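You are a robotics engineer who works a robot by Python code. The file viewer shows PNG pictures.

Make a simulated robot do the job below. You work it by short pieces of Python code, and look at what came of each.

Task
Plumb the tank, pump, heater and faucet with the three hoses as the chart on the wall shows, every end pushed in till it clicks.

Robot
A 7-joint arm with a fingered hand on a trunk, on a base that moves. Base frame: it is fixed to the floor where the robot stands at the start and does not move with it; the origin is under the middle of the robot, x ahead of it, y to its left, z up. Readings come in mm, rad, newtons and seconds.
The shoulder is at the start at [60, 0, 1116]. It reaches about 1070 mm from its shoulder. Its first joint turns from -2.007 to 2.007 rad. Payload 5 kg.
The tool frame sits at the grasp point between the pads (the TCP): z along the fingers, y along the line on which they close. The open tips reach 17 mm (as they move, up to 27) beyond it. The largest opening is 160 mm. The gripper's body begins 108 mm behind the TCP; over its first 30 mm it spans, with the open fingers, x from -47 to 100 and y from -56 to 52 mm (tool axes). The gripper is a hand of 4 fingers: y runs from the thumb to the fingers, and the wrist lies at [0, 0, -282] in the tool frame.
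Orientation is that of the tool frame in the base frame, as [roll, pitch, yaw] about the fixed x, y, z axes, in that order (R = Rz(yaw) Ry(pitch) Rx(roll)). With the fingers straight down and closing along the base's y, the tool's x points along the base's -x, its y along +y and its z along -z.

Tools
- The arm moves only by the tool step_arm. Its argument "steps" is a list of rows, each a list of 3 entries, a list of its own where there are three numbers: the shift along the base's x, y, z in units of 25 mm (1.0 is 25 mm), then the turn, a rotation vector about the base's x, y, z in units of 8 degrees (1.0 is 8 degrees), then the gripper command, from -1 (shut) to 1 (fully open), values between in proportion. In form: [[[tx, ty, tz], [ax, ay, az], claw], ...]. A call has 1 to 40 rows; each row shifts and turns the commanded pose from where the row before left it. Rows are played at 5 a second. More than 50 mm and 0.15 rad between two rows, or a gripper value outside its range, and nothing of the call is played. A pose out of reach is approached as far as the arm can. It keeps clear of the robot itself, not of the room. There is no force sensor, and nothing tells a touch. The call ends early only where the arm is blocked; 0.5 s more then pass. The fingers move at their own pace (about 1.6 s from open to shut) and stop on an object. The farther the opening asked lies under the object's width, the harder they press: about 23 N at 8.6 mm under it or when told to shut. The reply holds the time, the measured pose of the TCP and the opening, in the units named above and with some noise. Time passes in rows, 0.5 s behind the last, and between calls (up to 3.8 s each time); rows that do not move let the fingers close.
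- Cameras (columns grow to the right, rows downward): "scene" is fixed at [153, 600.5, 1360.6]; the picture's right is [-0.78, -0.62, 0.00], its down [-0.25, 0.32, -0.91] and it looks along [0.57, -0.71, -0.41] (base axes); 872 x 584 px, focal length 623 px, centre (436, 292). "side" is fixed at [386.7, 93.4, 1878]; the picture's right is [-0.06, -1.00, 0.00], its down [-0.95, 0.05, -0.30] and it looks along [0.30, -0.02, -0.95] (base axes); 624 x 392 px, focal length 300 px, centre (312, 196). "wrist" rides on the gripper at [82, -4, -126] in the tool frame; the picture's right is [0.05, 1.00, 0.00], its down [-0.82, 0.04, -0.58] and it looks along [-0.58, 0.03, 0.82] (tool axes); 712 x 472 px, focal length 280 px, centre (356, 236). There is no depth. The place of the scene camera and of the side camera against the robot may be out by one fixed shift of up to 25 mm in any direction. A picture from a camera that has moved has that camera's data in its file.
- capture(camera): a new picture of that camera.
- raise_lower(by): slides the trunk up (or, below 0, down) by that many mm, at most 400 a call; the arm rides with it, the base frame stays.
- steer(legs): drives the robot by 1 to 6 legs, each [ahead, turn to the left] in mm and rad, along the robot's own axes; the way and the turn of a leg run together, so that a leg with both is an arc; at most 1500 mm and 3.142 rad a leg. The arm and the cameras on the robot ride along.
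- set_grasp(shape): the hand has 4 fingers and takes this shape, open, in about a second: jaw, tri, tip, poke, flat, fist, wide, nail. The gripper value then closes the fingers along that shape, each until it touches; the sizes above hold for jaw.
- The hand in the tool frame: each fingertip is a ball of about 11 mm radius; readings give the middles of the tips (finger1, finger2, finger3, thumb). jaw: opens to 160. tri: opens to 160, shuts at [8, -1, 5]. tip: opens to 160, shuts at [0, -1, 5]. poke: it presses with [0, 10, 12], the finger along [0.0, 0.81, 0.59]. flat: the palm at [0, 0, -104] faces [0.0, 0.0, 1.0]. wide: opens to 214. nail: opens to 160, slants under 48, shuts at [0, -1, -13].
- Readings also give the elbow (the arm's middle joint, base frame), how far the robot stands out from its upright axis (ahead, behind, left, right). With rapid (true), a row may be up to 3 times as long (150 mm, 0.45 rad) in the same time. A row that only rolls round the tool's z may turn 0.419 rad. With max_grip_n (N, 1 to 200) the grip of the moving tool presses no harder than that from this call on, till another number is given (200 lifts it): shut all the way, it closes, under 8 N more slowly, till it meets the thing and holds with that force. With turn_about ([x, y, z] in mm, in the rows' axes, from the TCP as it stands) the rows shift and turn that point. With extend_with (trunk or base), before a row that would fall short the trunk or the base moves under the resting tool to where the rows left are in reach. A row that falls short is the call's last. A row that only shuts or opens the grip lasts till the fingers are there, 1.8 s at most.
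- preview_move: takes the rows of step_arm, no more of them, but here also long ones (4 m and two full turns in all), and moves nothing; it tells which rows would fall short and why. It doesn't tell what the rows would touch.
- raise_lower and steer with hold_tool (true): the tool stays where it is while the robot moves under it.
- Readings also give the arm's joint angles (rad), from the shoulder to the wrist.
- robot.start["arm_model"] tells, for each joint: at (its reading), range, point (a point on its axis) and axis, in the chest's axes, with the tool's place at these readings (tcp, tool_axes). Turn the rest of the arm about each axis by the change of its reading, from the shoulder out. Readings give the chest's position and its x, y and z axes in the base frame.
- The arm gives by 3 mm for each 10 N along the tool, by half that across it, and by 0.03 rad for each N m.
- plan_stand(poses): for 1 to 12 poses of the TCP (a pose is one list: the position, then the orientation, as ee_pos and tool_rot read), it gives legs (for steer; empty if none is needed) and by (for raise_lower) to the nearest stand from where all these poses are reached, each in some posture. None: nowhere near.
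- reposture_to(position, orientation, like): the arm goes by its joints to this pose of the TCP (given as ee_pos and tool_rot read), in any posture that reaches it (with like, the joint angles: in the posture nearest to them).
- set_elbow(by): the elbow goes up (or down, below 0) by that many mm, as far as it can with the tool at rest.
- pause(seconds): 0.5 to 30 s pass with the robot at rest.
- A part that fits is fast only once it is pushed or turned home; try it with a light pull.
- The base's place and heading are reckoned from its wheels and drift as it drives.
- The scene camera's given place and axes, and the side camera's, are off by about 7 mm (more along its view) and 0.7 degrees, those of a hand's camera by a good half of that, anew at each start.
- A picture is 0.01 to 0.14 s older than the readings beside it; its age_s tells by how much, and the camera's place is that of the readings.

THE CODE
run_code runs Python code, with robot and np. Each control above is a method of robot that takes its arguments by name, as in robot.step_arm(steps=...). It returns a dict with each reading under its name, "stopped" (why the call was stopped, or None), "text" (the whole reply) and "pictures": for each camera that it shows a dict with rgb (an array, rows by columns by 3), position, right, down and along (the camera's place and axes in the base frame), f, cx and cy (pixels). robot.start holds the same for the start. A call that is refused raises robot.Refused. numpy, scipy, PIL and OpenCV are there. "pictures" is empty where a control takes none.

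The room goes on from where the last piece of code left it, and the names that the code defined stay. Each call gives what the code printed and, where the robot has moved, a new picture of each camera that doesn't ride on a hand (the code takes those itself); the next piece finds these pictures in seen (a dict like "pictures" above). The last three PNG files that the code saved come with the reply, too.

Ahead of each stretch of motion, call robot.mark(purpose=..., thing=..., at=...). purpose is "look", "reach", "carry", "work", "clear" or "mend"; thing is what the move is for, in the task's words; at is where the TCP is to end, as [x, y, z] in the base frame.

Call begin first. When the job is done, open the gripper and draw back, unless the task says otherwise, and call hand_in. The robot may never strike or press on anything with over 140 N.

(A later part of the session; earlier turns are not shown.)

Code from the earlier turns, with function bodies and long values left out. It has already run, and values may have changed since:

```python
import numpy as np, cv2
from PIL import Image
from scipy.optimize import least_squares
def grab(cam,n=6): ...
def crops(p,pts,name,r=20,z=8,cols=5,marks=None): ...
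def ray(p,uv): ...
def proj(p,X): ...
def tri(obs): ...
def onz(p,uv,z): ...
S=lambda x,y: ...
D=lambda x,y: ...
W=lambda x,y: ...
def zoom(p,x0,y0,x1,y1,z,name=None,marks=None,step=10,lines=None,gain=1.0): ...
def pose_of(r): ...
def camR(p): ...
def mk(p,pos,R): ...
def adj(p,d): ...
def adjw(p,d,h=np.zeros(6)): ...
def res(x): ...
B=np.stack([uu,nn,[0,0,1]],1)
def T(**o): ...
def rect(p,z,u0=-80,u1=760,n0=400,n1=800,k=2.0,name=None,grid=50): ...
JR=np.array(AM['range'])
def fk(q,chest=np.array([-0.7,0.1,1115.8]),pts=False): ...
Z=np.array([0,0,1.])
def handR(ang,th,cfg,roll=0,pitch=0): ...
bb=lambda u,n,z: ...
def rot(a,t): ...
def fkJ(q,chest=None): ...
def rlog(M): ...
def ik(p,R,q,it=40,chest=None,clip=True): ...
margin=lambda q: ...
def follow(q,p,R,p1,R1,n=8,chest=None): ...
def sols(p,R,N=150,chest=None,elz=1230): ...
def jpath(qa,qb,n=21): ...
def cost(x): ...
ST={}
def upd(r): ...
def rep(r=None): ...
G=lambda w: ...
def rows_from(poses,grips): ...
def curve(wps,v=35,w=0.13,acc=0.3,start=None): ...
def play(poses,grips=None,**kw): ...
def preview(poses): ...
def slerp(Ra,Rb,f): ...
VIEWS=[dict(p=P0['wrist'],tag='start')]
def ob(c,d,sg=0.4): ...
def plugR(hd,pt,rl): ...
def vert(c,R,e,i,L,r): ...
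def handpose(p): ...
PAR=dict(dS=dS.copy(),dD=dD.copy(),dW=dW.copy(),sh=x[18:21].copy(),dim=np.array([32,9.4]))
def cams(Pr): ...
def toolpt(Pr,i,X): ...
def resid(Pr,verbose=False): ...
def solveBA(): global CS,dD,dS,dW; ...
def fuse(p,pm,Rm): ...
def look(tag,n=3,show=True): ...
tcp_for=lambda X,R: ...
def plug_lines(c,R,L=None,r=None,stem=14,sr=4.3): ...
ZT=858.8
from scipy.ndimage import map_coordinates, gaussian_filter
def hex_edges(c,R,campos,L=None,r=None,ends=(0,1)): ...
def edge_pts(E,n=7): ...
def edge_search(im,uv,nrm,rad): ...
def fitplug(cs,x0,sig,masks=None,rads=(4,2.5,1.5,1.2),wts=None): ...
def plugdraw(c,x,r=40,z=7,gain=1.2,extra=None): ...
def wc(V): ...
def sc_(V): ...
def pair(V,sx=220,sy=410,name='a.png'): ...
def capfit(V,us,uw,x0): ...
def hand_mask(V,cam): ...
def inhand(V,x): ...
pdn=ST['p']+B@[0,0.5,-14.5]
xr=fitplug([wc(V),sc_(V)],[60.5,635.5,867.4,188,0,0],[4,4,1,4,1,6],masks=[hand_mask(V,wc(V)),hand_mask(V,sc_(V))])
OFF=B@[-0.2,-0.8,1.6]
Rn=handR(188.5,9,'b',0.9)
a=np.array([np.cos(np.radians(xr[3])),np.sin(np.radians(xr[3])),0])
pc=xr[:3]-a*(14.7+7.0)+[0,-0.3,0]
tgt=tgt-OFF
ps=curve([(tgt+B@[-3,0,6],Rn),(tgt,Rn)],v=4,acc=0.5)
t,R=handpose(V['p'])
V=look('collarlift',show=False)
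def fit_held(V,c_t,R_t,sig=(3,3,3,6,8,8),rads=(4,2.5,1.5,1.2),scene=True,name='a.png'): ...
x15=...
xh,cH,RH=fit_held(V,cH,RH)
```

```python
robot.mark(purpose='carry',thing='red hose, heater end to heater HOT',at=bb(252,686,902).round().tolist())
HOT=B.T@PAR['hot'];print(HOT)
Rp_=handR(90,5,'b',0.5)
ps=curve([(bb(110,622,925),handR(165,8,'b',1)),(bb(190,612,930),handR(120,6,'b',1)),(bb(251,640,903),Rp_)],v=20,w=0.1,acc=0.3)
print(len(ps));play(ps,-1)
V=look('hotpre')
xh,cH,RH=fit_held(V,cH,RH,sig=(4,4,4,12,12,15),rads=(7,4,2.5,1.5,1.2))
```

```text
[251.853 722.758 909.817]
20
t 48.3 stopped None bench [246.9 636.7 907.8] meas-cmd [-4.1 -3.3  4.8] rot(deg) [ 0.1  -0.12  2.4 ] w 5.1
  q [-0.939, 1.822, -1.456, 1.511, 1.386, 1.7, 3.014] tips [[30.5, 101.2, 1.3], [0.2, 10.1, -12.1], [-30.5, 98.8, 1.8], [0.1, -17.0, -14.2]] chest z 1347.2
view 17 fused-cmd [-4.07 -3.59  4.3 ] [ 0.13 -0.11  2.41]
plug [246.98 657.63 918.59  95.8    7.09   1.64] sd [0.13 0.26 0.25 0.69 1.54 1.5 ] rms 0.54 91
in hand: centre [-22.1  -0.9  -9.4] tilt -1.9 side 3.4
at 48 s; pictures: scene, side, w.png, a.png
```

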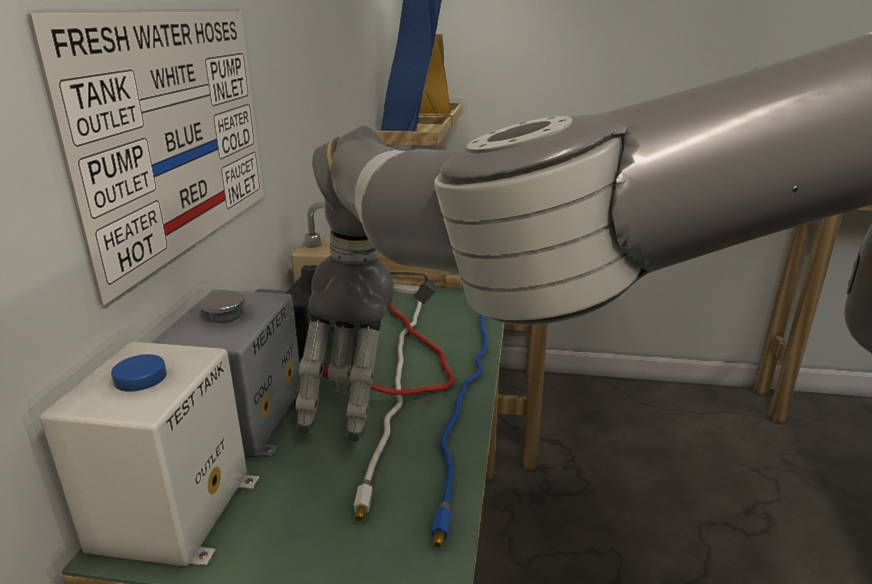

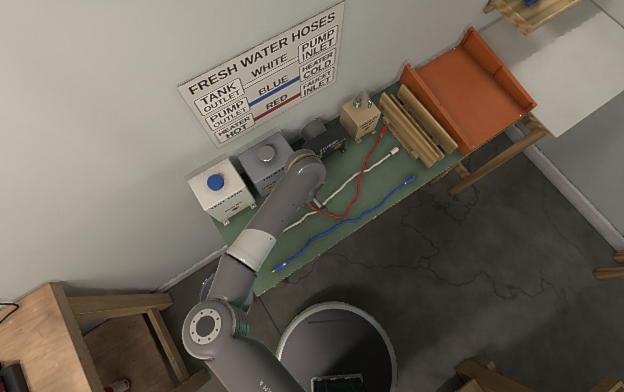

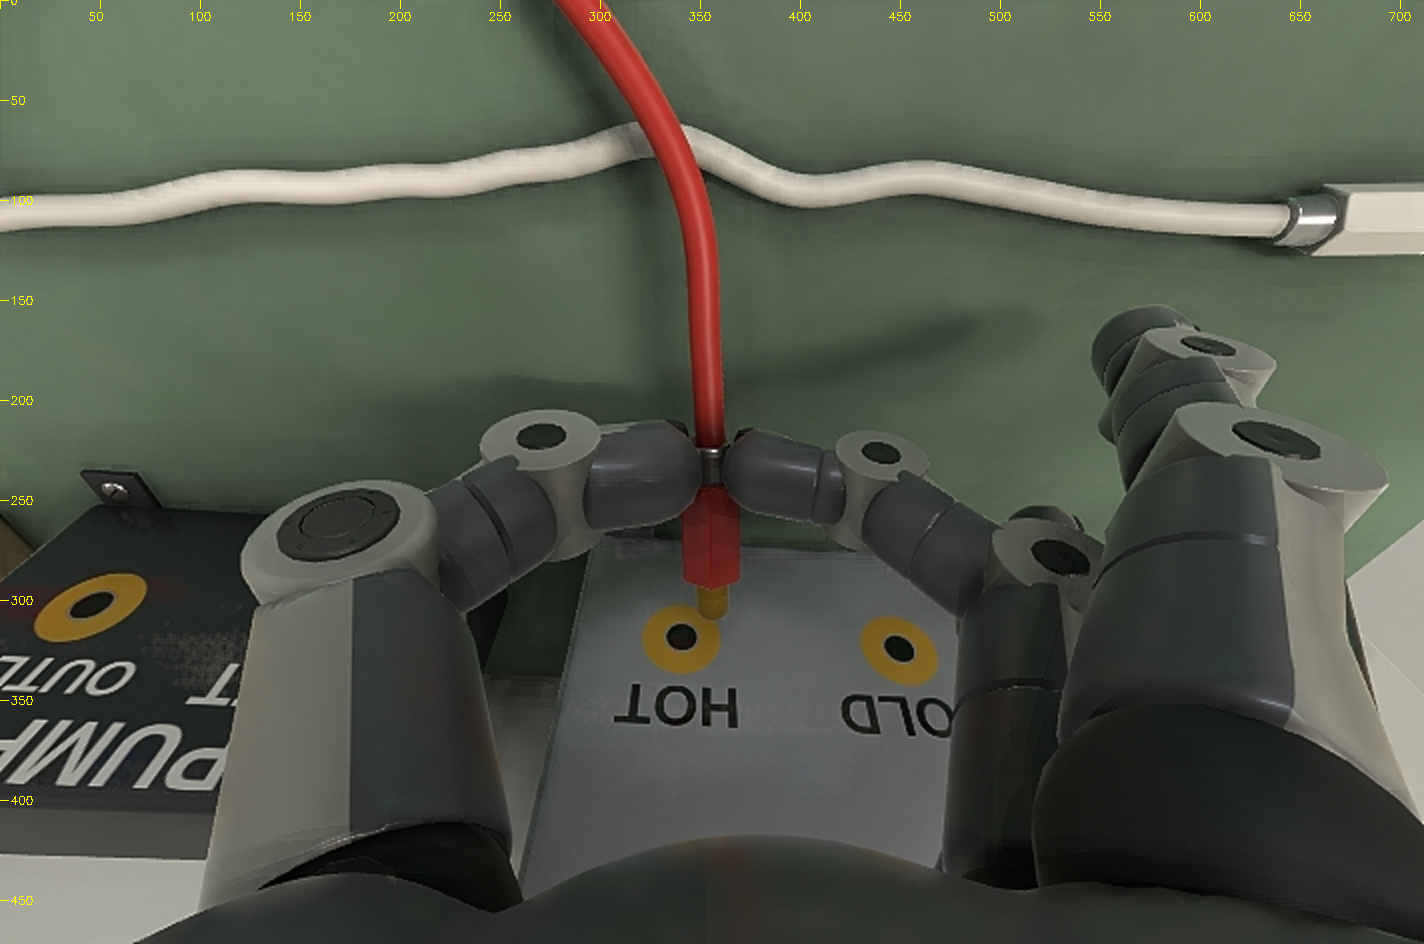

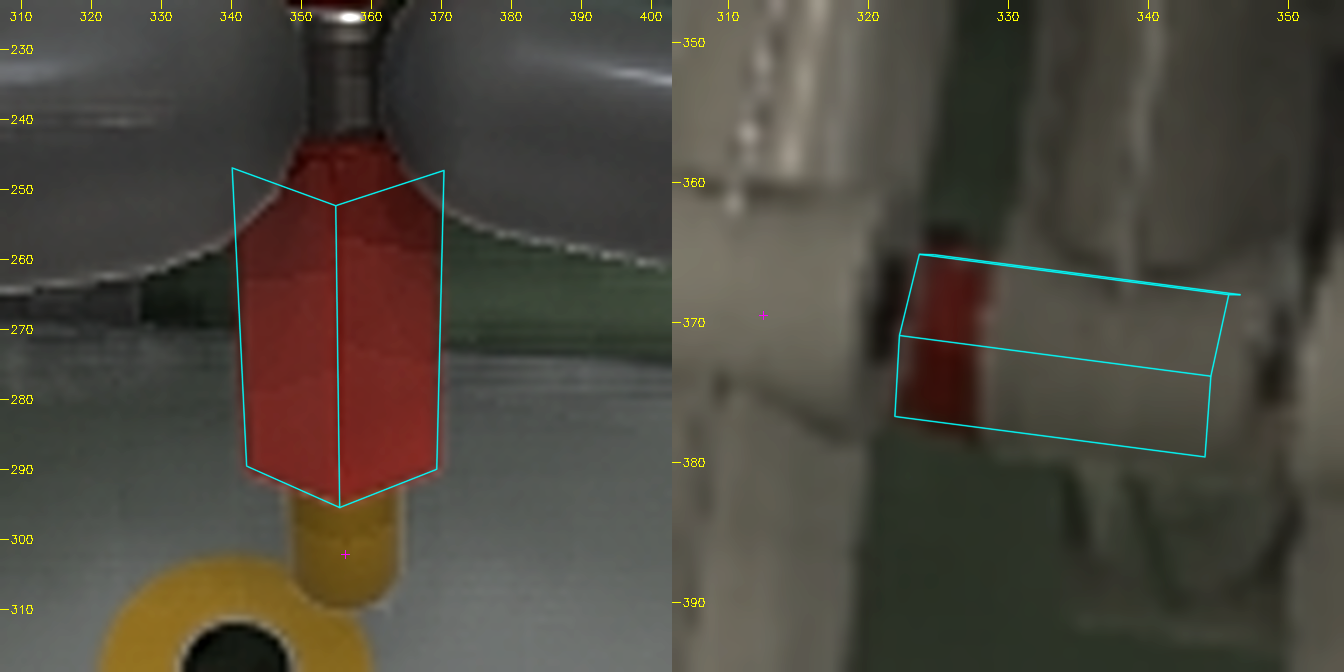

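```python
from scipy.optimize import minimize
def best_q7(p,R,chest,q,sign=1,yaw=0):
    # smallest sign*q7 over the elbow swing (q7 unbounded here)
    Rz=rot(Z,-yaw);p2=Rz@(p-chest)+chest;R2=Rz@R
    q,e=ik(p2,R2,q,chest=chest,clip=False);out=[]
    for d in (1,-1):
        qq=q.copy()
        for i in range(30):
            J=fkJ(qq,chest)[2];nv=np.linalg.svd(J)[2][-1];nv*=np.sign(nv[2])*d
            qq,e=ik(p2,R2,qq+0.1*nv,chest=chest,clip=False,it=6)
            if e>1e-3 or min((qq-JR[:,0])[:6].min(),(JR[:,1]-qq)[:6].min())<0.05: break
            el=fkJ(qq,chest)[3][3]
            if el[2]<1130:break
            out.append((sign*qq[6],qq.copy(),B.T@el))
    return sorted(out,key=lambda o:o[1][2])
ch=ST['chest'].copy();pI=bb(252,686,903)
for o in best_q7(pI,handR(88,3,'b',0),ch,ST['q'])[::3]: print(o[1].round(2),o[2].round())
for nm,dch,th,rl in [('now',[0,0,0],3,0),('th10',[0,0,0],10,0),('roll+10',[0,0,0],3,10),('roll-10',[0,0,0],3,-10),('up35',[0,0,35],3,0),('down100',[0,0,-100],3,0),('left100',[-100,0,0],3,0),('left200',[-200,0,0],3,0),('back100',[0,-100,0],3,0),('fwd60',[0,60,0],3,0)]:
    o=best_q7(pI,handR(88,th,'b',rl),ch+B@dch,ST['q']);b_=min(o,key=lambda o:o[0]);print(nm,b_[1].round(2),b_[2].round())
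for nm,uv,z in [('bucket rim',(226,298),300),('bucket rim R',(254,298),300),('bucket near',(228,327),300),('bucket floor',(237,295),0),('leg',(203,378),0),('base',(336,303),300)]: print(nm,B.T@onz(CS['side'],uv,z))
```

```text
[-0.74  2.22 -2.1   1.26  1.64  2.16  3.22] [  -4.  375. 1131.]
[-0.8   2.1  -1.9   1.26  1.54  2.02  3.21] [ -26.  391. 1163.]
[-0.83  1.97 -1.71  1.26  1.44  1.86  3.23] [ -42.  407. 1201.]
[-0.84  1.8  -1.46  1.26  1.31  1.64  3.27] [ -48.  424. 1257.]
[-0.81  1.67 -1.29  1.26  1.2   1.48  3.31] [ -42.  433. 1300.]
[-0.76  1.55 -1.12  1.26  1.08  1.32  3.38] [ -27.  438. 1340.]
[-0.7   1.44 -0.94  1.26  0.94  1.17  3.45] [  -6.  440. 1375.]
[-0.62  1.35 -0.77  1.26  0.79  1.05  3.55] [  20.  438. 1404.]
[-0.54  1.28 -0.61  1.26  0.63  0.94  3.66] [  47.  434. 1426.]
[-0.45  1.23 -0.45  1.26  0.45  0.86  3.78] [  75.  428. 1441.]
[-0.36  1.2  -0.3   1.26  0.25  0.8   3.91] [ 103.  421. 1452.]
[-0.27  1.18 -0.15  1.26  0.05  0.77  4.05] [ 129.  413. 1457.]
[-0.18  1.18 -0.01  1.26 -0.16  0.76  4.18] [ 155.  405. 1459.]
now [-0.78  2.14 -1.97  1.26  1.58  2.07  3.21] [ -20.  386. 1151.]
th10 [-0.9   1.95 -1.61  1.41  1.56  1.75  3.17] [ -67.  402. 1205.]
roll+10 [-0.69  2.08 -1.9   1.18  1.56  2.17  3.11] [  11.  400. 1172.]
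roll-10 [-0.88  2.17 -1.96  1.32  1.55  1.92  3.33] [ -51.  373. 1140.]
up35 [-0.8   2.11 -1.83  1.22  1.59  1.91  3.28] [ -25.  389. 1194.]
down100 [-0.84  1.87 -1.8   1.35  1.26  2.07  3.08] [ -50.  419. 1142.]
left100 [-0.54  2.05 -1.97  1.05  1.59  1.96  3.2 ] [ -39.  404. 1181.]
left200 [-0.24  1.91 -1.92  0.64  1.54  1.76  3.31] [ -29.  397. 1231.]
back100 [-0.51  1.91 -1.95  0.6   1.56  1.74  3.64] [  71.  323. 1233.]
fwd60 [-0.91  2.18 -1.84  1.51  1.51  2.15  3.03] [ -55.  427. 1134.]
bucket rim [-274.675  569.987  300.   ]
bucket rim R [-158.007  493.133  300.   ]
bucket near [-330.433  447.106  300.   ]
bucket floor [-285.707  587.796    0.   ]
leg [-655.221  309.986    0.   ]
base [169.686 249.179 300.   ]
at 48 s; pictures: none, as the robot has not moved
```

```python
print('leg foot',B.T@onz(CS[0],(458,37),0),B.T@onz(CS[0],(460,30),0),B.T@onz(CS[0],(461,46),0),'right leg',B.T@onz(CS[0],(204,150),0))
print('base rim',[ (B.T@onz(CS['side'],uv,z)).round() for uv in[(336,303),(277,360),(396,360)] for z in(250,400)])
for d in [0,80,120,150]:
  for dz in [0,-100,-200]:
    out=[]
    for th,rl in [(3,0),(3,10)]:
        o=best_q7(pI,handR(88,th,'b',rl),ch+[d,0,dz],ST['q'])
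        if o: b_=min(o,key=lambda o:o[0]);out.append((b_[1].round(2),b_[2].round()))
    print(d,dz,*[x_ for o in out for x_ in o])
```

```text
leg foot [ -5.21  490.633   0.   ] [-17.992 472.458   0.   ] [ -7.957 524.683   0.   ] right leg [1204.539  370.702    0.   ]
base rim [array([171., 245., 250.]), array([166., 257., 400.]), array([-217.,  189.,  250.]), array([-186.,  205.,  400.]), array([ 266., -129.,  250.]), array([252., -83., 400.])]
0 0 [-0.78  2.14 -1.97  1.26  1.58  2.07  3.21] [ -20.  386. 1151.] [-0.69  2.08 -1.9   1.18  1.56  2.17  3.11] [  11.  400. 1172.]
0 -100 [-0.84  1.87 -1.8   1.35  1.26  2.07  3.08] [ -50.  419. 1142.] [-0.72  1.89 -1.85  1.27  1.26  2.32  2.94] [  -6.  424. 1135.]
0 -200 [-0.86  1.59 -1.68  1.36  0.98  2.02  3.06] [ -60.  432. 1144.] [-0.75  1.61 -1.71  1.28  0.97  2.27  2.91] [ -18.  439. 1137.]
80 0 [-1.04  2.15 -1.75  1.6   1.47  2.11  3.05] [ -57.  428. 1142.] [-0.91  2.17 -1.8   1.54  1.45  2.35  2.88] [ -17.  438. 1137.]
80 -100 [-1.05  1.88 -1.71  1.67  1.2   2.11  2.92] [ -80.  463. 1133.] [-0.94  1.85 -1.68  1.61  1.13  2.31  2.77] [ -44.  480. 1144.]
80 -200 [-1.05  1.58 -1.67  1.68  0.95  2.02  2.92] [ -90.  477. 1146.] [-0.94  1.59 -1.67  1.62  0.88  2.27  2.74] [ -51.  492. 1143.]
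120 0 [-1.15  2.16 -1.67  1.74  1.45  2.14  2.98] [ -67.  443. 1135.] [-1.02  2.18 -1.71  1.69  1.4   2.4   2.8 ] [ -29.  458. 1131.]
120 -100 [-1.14  1.89 -1.67  1.82  1.18  2.12  2.86] [ -91.  481. 1130.] [-1.03  1.85 -1.64  1.76  1.1   2.32  2.69] [ -56.  502. 1143.]
120 -200 [-1.13  1.62 -1.7   1.83  0.93  2.08  2.84] [ -99.  497. 1133.] [-1.02  1.63 -1.69  1.77  0.84  2.34  2.64] [ -60.  516. 1131.]
150 0 [-1.23  2.17 -1.62  1.84  1.44  2.15  2.94] [ -73.  453. 1131.] [-1.11  2.13 -1.61  1.79  1.37  2.35  2.75] [ -44.  479. 1142.]
150 -100 [-1.21  1.88 -1.64  1.92  1.16  2.12  2.83] [ -98.  494. 1131.] [-1.09  1.85 -1.61  1.87  1.08  2.32  2.64] [ -63.  518. 1143.]
150 -200 [-1.2   1.61 -1.68  1.93  0.92  2.06  2.81] [-106.  510. 1137.] [-1.08  1.61 -1.68  1.88  0.83  2.32  2.6 ] [ -67.  532. 1136.]
at 48 s; pictures: none, as the robot has not moved
```

```python
print(ST['r']['text'][:300])
for dz in [-60,-120,-180]:
  for rl in [15,22,30]:
    o=best_q7(pI,handR(88,3,'b',rl),ch+[0,0,dz],ST['q'])
    b_=min(o,key=lambda o:o[0]);ok=[x_ for x_ in o if x_[0]<2.95]
    print(dz,rl,b_[1].round(2),b_[2].round(),'highest elbow ok',max([x_[2][2] for x_ in ok]+[0]))
sdv=dict(CS['side']);sdv['rgb']=grab('side',8)['rgb']
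rect(sdv,ZT+6,name='a.png')
zoom(V['p'],300,190,420,350,9,'b.png',gain=1.8)
```

```text
time_s: 48.3
ee_pos: [674.9, 104.4, 907.8]
tool_rot: [3.135, 0.089, -2.577]
gripper_width: 5.1
shape: nail
fingertips: [[30.5, 101.2, 1.3], [0.2, 10.1, -12.1], [-30.5, 98.8, 1.8], [0.1, -17.0, -14.2]]
joint angles: [-0.939, 1.822, -1.456, 1.511, 1.386, 1.7, 3.014]
elbow: [313.6, 279.4, 1247.2]
out o
-60 15 [-0.64  2.   -1.94  1.19  1.4   2.42  2.93] [  26.  413. 1138.] highest elbow ok 1149.699832158995
-60 22 [-0.55  2.   -1.96  1.1   1.41  2.55  2.86] [  57.  412. 1139.] highest elbow ok 1195.2596483193424
-60 30 [-0.43  2.03 -2.06  0.98  1.45  2.73  2.77] [  97.  404. 1132.] highest elbow ok 1233.0248427780004
-120 15 [-0.68  1.84 -1.82  1.22  1.18  2.42  2.86] [  11.  431. 1136.] highest elbow ok 1174.2742344714661
-120 22 [-0.59  1.84 -1.82  1.15  1.15  2.57  2.76] [  42.  431. 1135.] highest elbow ok 1206.9205342133525
-120 30 [-0.5   1.83 -1.8   1.04  1.1   2.74  2.66] [  77.  429. 1136.] highest elbow ok 1232.152242718654
-180 15 [-0.69  1.66 -1.71  1.24  1.    2.38  2.85] [   4.  441. 1139.] highest elbow ok 1178.0639261548454
-180 22 [-0.62  1.66 -1.7   1.16  0.95  2.53  2.75] [  34.  441. 1138.] highest elbow ok 1185.0452416024418
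-180 30 [-0.53  1.66 -1.66  1.07  0.88  2.71  2.63] [  69.  439. 1138.] highest elbow ok 1220.3008146872905
at 48 s; pictures: a.png, b.png
```

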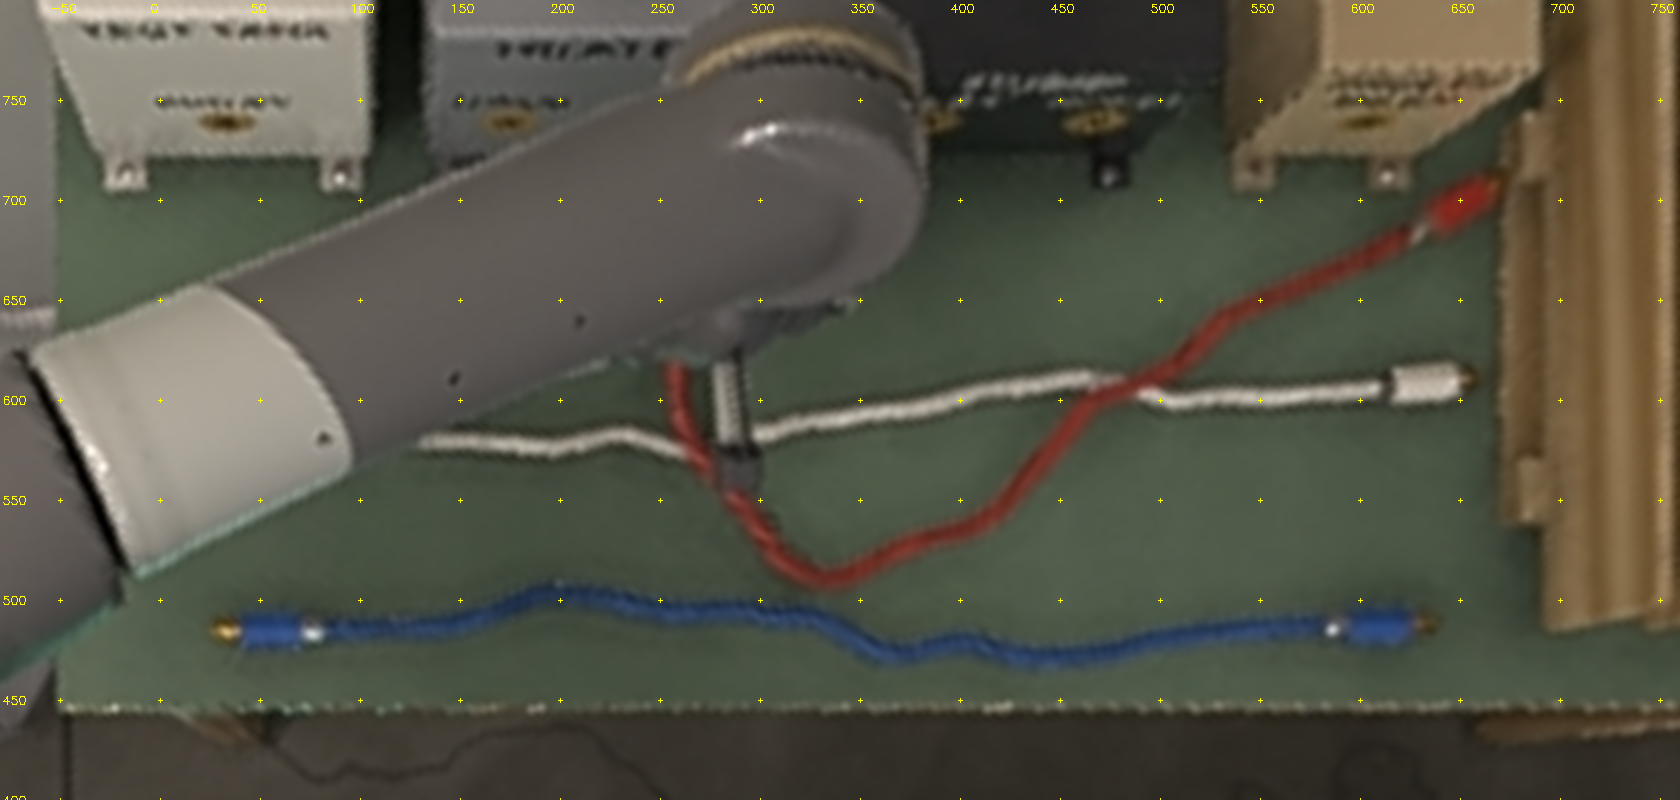

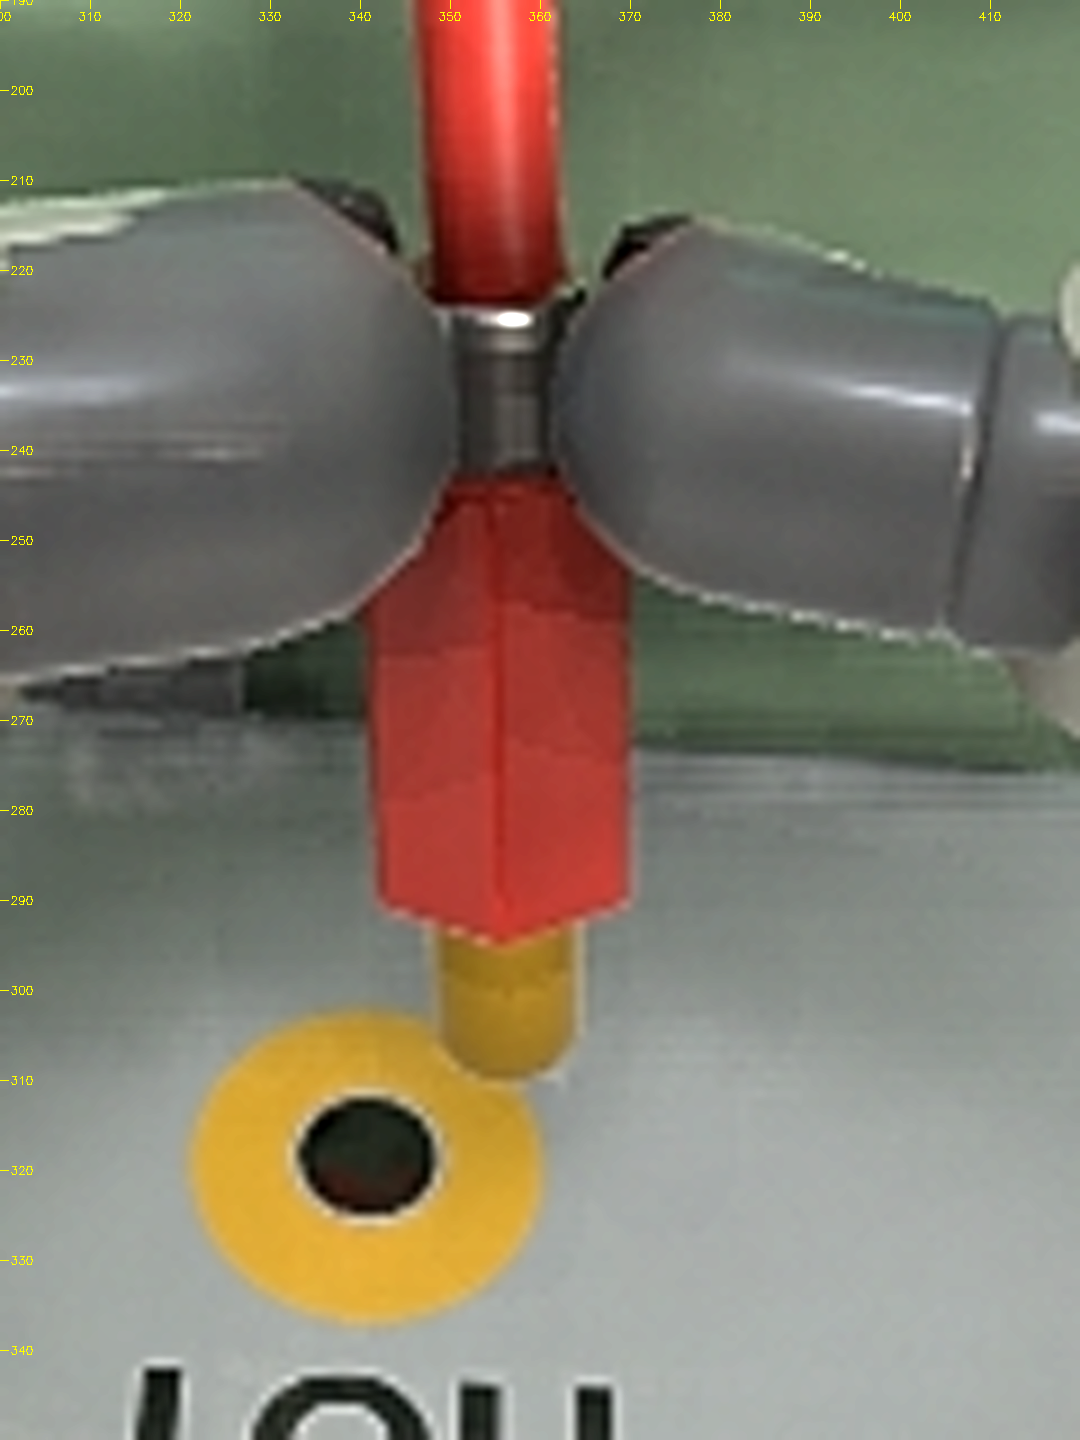

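```python
DIM=dict(L=29.45,r=8.83,rs=4.3,Ls=14.5,rt=3.5,rf=6.1,Lf=11.0)
def stem_sil(v,d=DIM,n=9):
    """silhouette points and tangents of the stem (rounded edge radius rt) seen from v, in plug axes"""
    X=[];T_=[];xe=d['L']/2+d['Ls']
    w=v-[xe-d['rt'],0,0];w/=np.linalg.norm(w);sdir=np.cross([1.,0,0],w);sdir/=np.linalg.norm(sdir);fw=np.cross(w,sdir)
    if fw[0]<0:fw=-fw
    for ph in np.linspace(-np.pi/2,np.pi/2,n+2):
        nr=fw*np.cos(ph)+sdir*np.sin(ph);rad=nr*[0,1,1];rad/=np.linalg.norm(rad)
        X.append(np.array([xe-d['rt'],0,0])+rad*(d['rs']-d['rt'])+nr*d['rt']);T_.append(np.cross(w,nr))
    for sg in(-1,1):
        for dx in(1.5,3): X.append(np.array([xe-d['rt']-dx,0,0])+sg*sdir*d['rs']);T_.append(np.array([1.,0,0]))
    return np.array(X),np.array(T_)
def model_pts(cc,R,campos,d=DIM,parts='hsf'):
    v=R.T@(campos-cc);Xs=[];Ts=[];K=[]
    if 'h' in parts:
        X,T_=edge_pts(hex_edges(cc,R,campos,d['L'],d['r']));Xs.append(X);Ts.append(T_);K+=['h']*len(X)
    if 's' in parts:
        X,T_=stem_sil(v,d);Xs.append(X);Ts.append(T_);K+=['s']*len(X)
    if 'f' in parts:
        a0=np.arctan2(v[1],v[2]);ph=a0+np.linspace(-0.5,0.5,5)
        X=np.stack([np.full(5,-d['L']/2-d['Lf']),d['rf']*np.sin(ph),d['rf']*np.cos(ph)],1);Xs.append(X);Ts.append(np.stack([0*ph,np.cos(ph),-np.sin(ph)],1));K+=['f']*5
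    return np.vstack(Xs),np.vstack(Ts),np.array(K)
def draw2(c,x,r=48,z=7,gain=1.5,extra=None,d=DIM,ctr=None):
    cc,R=B@x[:3],plugR(*np.radians(x[3:]));m=proj(c,cc+R@[3,0,0]) if ctr is None else ctr
    X,T_,K=model_pts(cc,R,c['position'],d);x0=int(m[0]-r);y0=int(m[1]-r)
    t=zoom(c,x0,y0,x0+2*r,y0+2*r,z,gain=gain,marks=[proj(c,e) for e in extra] if extra is not None else None)
    for q in proj(c,cc+X@R.T): cv2.circle(t,(int(round((q[0]-x0)*z-.5)),int(round((q[1]-y0)*z-.5))),1,(0,255,255),-1)
    return t
# calibration view 14 (on the table) and 11
def pnp_pts(c,pts,x0,sig,extra=None):
    def f(x):
        cc,R=B@x[:3],plugR(*np.radians(x[3:]))
        return np.r_[np.concatenate([(proj(c,cc+R@np.array(X,float))-uv)/0.4 for X,uv in pts]),(x-x0)/sig]
    so=least_squares(f,x0);print(so.x.round(2),np.sqrt(np.diag(np.linalg.inv(so.jac.T@so.jac))).round(2),so.fun[:-6].round(1));return so.x
hv=lambda e,i:vert(np.zeros(3),np.eye(3),e,i,DIM['L'],DIM['r'])
x17=pnp_pts(wc(V),[(hv(0,0),(354.6,243.7)),(hv(1,0),(355.7,295)),(hv(1,-1),(342.2,290.3)),(hv(1,1),(369.8,290.3))],np.r_[xh[:4],20,0],np.array([3,3,3,8,20,8.]))
inhand(V,x17)
Image.fromarray(np.vstack([np.hstack([draw2(wc(VIEWS[14]),xr),draw2(sc_(VIEWS[14]),xr,r=24,z=14)]),np.hstack([draw2(wc(V),x17),draw2(sc_(V),x17,r=24,z=14)])])).save('a.png')
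print(proj(wc(V),[PAR['hot'],PAR['cold'],PAR['pout'],PAR['s6']]))
```

```text
[247.11 656.81 918.07  96.48  19.82   1.2 ] [0.27 1.62 1.37 0.46 1.46 1.66] [-0.   0.1  0.  -0.6 -0.3  0.2  0.2  0.2]
in hand: centre [-21.3  -1.   -8.9] tilt -14.7 side 3.9
[[340.807 317.974]
 [449.503 323.928]
 [ 46.506 301.843]
 [ 56.835 243.823]]
at 48 s; pictures: a.png
```

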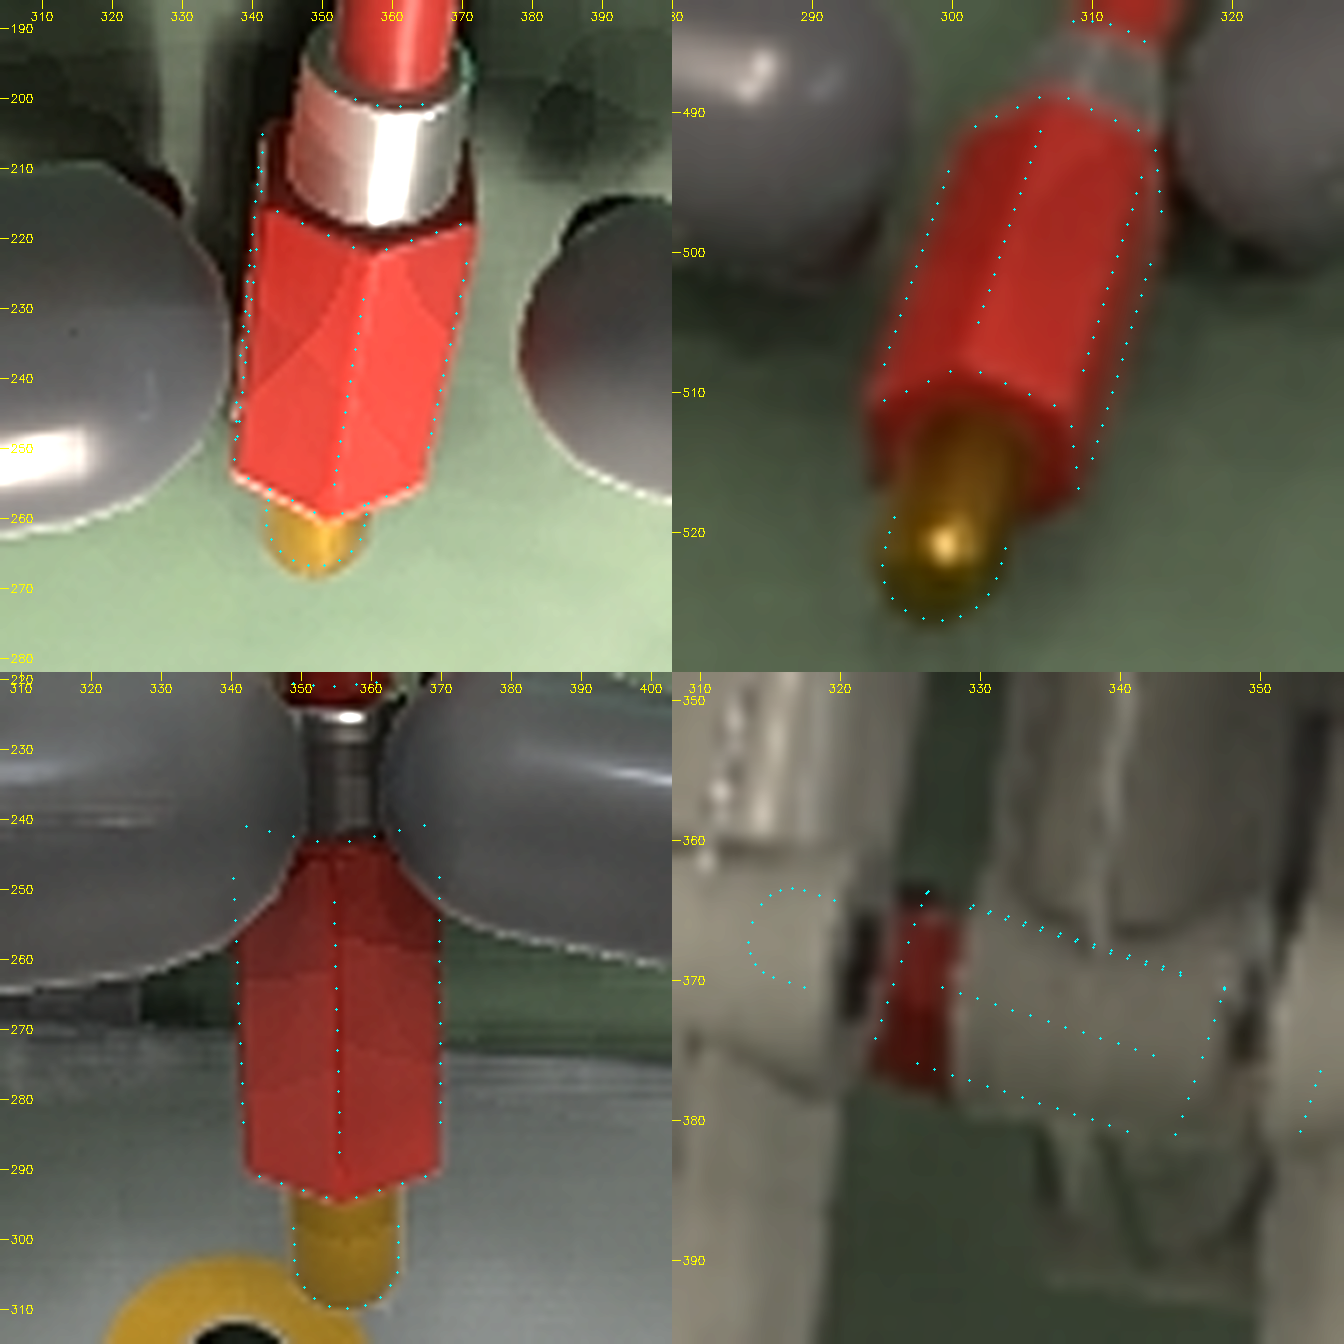

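```python
r=robot.raise_lower(by=-115,hold_tool=True);upd(r);rep();print(r['text'][:80])
ST['p'],ST['R']=ST['pm'].copy(),ST['Rm'].copy()
Rr=handR(89,8,'b',20)
PIN=np.array([-0.5,-1.5,-3.5])   # collar axis in the pinch
tgt=bb(252,652,895)-Rr@PIN
preview([(tgt,Rr),(bb(252,687,910)-Rr@PIN,Rr)])
```

```text
t 50.5 stopped None bench [246.5 637.4 908. ] meas-cmd [-4.5 -2.6  5. ] rot(deg) [ 0.22 -0.18  2.56] w 5.0
  q [-0.955, 1.646, -1.539, 1.592, 1.155, 1.831, 2.927] tips [[30.8, 100.1, 1.2], [0.2, 10.1, -12.1], [-30.5, 98.8, 1.8], [0.1, -17.0, -14.2]] chest z 1234.1
time_s: 50.5
ee_pos: [675.3, 105.1, 908.0]
tool_rot: [3.136, 0.091, -2.574]
grip
every row is in reach
fingertips at the last pose, as now bent (base frame): [[647.0, 196.0, 936.0], [715.0, 131.0, 922.0], [701.0, 222.0, 943.0], [727.0, 107.0, 914.0]]
at 51 s; pictures: scene, side
```

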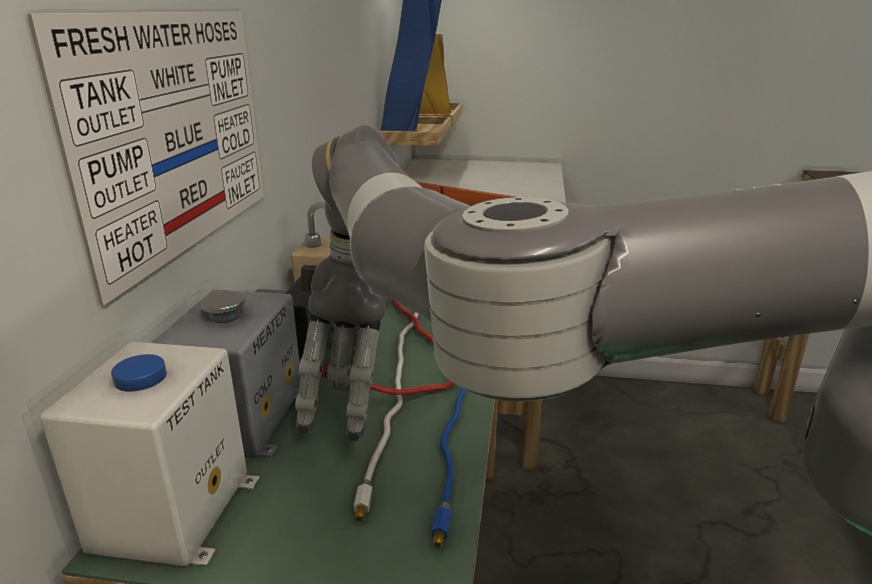

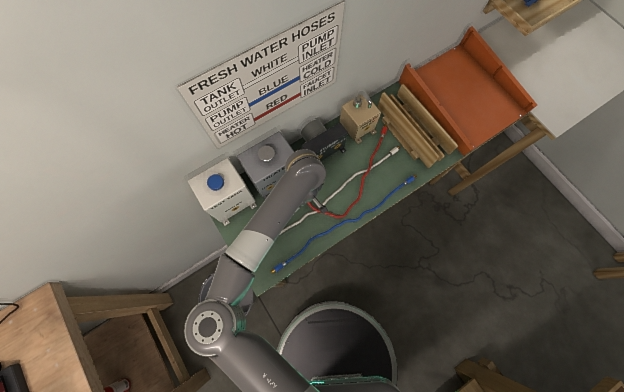

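```python
def fit2(cs,x0,sig,masks=None,rads=(4,2.5,1.5,1.2),parts='hsf',prior=None,quiet=False,gmin=4):
    x0=np.array(x0,float);x=x0.copy();sig=np.array(sig,float)
    pose=lambda x:(B@x[:3],plugR(*np.radians(x[3:])))
    ims=[gaussian_filter(c['rgb'].astype(float),(0.5,0.5,0)) for c in cs]
    for rad in rads:
        M=[]
        for ci,(c,im) in enumerate(zip(cs,ims)):
            cc,R=pose(x);X,T_,K=model_pts(cc,R,c['position'],DIM,parts)
            uv=proj(c,cc+X@R.T);t=proj(c,cc+(X+T_)@R.T)-uv;t/=np.linalg.norm(t,axis=1)[:,None]+1e-9;nr=np.stack([t[:,1],-t[:,0]],1)
            d,g=edge_search(im,uv,nr,rad);ok=g>gmin
            if masks and masks[ci] is not None: ok&=masks[ci](uv,X)
            M.append((c,X[ok],uv[ok]+nr[ok]*d[ok,None],nr[ok],np.minimum(1,g[ok]/15)))
        def f(x):
            cc,R=pose(x)
            e=np.concatenate([((proj(c,cc+X@R.T)-q)*nr).sum(1)*w/0.5 for c,X,q,nr,w in M])
            return np.r_[np.sign(e)*np.sqrt(np.log1p(e**2)),(x-x0)/sig,prior(cc,R) if prior else []]
        so=least_squares(f,x);x=so.x
    if not quiet: print('plug',x.round(2),'sd',np.sqrt(np.diag(np.linalg.inv(so.jac.T@so.jac))).round(2),'rms',np.sqrt(np.mean(so.fun**2)).round(2),len(so.fun))
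    return x,2*so.cost/len(so.fun),len(so.fun)
def x_from_hand(V,c_t,R_t):
    t,R=handpose(V['p']);Rp=B.T@R@R_t;a=Rp[:,0]
    hd=np.arctan2(a[1],a[0]);pt=np.arcsin(a[2]);M=(B.T@plugR(hd,pt,0)).T@Rp;rl=np.arctan2(M[2,1],M[1,1])
    return np.r_[B.T@(t+R@c_t),np.degrees([hd,pt,rl])]
def ring(cam,P0_,n_face=None,rad=(4,2,1.2),rr=12.6,skip=None):
    """port centre on the face plane from the yellow ring's outline"""
    P=P0_.copy();im=gaussian_filter(cam['rgb'].astype(float),(0.5,0.5,0));yel=(im[...,0]+im[...,1])/2-im[...,2]
    ph=np.linspace(0,2*np.pi,48,endpoint=False);e_=np.stack([np.cos(ph),0*ph,np.sin(ph)],1)
    for r_ in rad:
        uv=proj(cam,(P+rr*e_)@B.T);nr=np.roll(uv,1,0)-np.roll(uv,-1,0);nr=np.stack([nr[:,1],-nr[:,0]],1);nr/=np.linalg.norm(nr,axis=1)[:,None]
        d,g=edge_search(np.repeat(yel[...,None],3,2),uv,nr,r_);ok=g>0.45*np.percentile(g,75)
        if skip is not None: ok&=skip(uv)
        q=uv+nr*d[:,None]
        so=least_squares(lambda x:np.r_[((proj(cam,(np.array([x[0],P[1],x[1]])+x[2]*e_)@B.T)-q)*nr).sum(1)[ok],(x[2]-12.6)*0.5],[P[0],P[2],rr],loss='cauchy',f_scale=0.4)
        P=np.array([so.x[0],P[1],so.x[1]]);rr=so.x[2]
    return P,rr,ok.sum()
TIPL=DIM['L']/2+DIM['Ls']
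def report(V,x,port):
    c=wc(V);P,rr,k=ring(c,port);a=B.T@plugR(*np.radians(x[3:]))[:,0];tip=x[:3]+a*TIPL;sph=x[:3]+a*(TIPL-4);col=x[:3]-a*21.5
    print('port seen',P.round(2),'r %.2f n%d'%(rr,k),'| tip-port',(tip-P).round(2),'nose centre-port',(sph-P).round(2),'collar-port',(col-P).round(2))
    return P,tip,sph,col
def held(V,port,dp=(0,),dr=(0,),name='a.png',parts='hsf',sig=(2,2,2,6,10,10),maskx=None):
    global cH,RH
    c=wc(V);t,R=handpose(V['p']);best=None;hm=hand_mask(V,c)
    m=(lambda uv,X:hm(uv,X)&maskx(uv,X)) if maskx else hm
    pin=cH-21.5*RH[:,0]
    for p_ in dp:
      for r_ in dr:
        R_t=RH@rot(np.array([0,1.,0]),-np.radians(p_))@rot(np.array([1.,0,0]),np.radians(r_))
        o=fit2([c],x_from_hand(V,pin+21.5*R_t[:,0],R_t),sig,masks=[m],parts=parts,prior=lambda cc,Rp:(R.T@(cc-21.5*Rp[:,0]-t)-pin)/[1,1,1.5],quiet=True)
        sc=o[1]+0.3*(1-o[2]/120)
        if best is None or sc<best[0]: best=(sc,o)
    x=best[1][0];print('plug',x.round(2),'fit',round(best[1][1],2),best[1][2]);cH,RH=inhand(V,x);print('collar in hand',(cH-21.5*RH[:,0]).round(1))
    out=report(V,x,port)
    Image.fromarray(np.hstack([draw2(c,x,r=64,z=7,extra=[B@out[0]],ctr=proj(c,B@x[:3])+[0,14]),draw2(sc_(V),x,r=32,z=14,extra=[B@port])])).save(name)
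    return (x,)+out
cH,RH=inhand(V,x17)
tgt=bb(252,658,894)-Rr@PIN
play(curve([(tgt,Rr)],v=8,w=0.06,acc=0.4),-1)
V=look('hot2')
x,P,tip,sph,col=held(V,HOT,dp=(-10,0,10),dr=(0,-10,-20))
```

```text
in hand: centre [-21.3  -1.   -8.9] tilt -14.7 side 3.9
t 52.5 stopped None bench [250.2 657.5 890.5] meas-cmd [ 0.8 -0.6 -0.7] rot(deg) [-0.18  0.03 -0.07] w 4.7
  q [-0.7, 1.571, -1.377, 1.381, 1.117, 2.032, 2.864] tips [[30.8, 100.1, 1.2], [0.2, 10.1, -12.1], [-30.5, 98.8, 1.8], [0.1, -17.0, -14.2]] chest z 1234.1
view 18 fused-cmd [ 1.34 -1.11 -1.09] [-0.12  0.14 -0.12]
plug [254.39 677.72 896.87  90.04   9.49  31.81] fit 0.4 74
in hand: centre [-21.7  -0.7  -4.6] tilt -0.6 side 4.4
collar in hand [-0.2 -2.4 -4.3]
port seen [252.15 722.76 909.62] r 13.96 n48 | tip-port [  2.22 -16.22  -7.92] nose centre-port [  2.23 -20.16  -8.58] collar-port [  2.26 -66.25 -16.28]
at 53 s; pictures: scene, side, w.png, a.png
```

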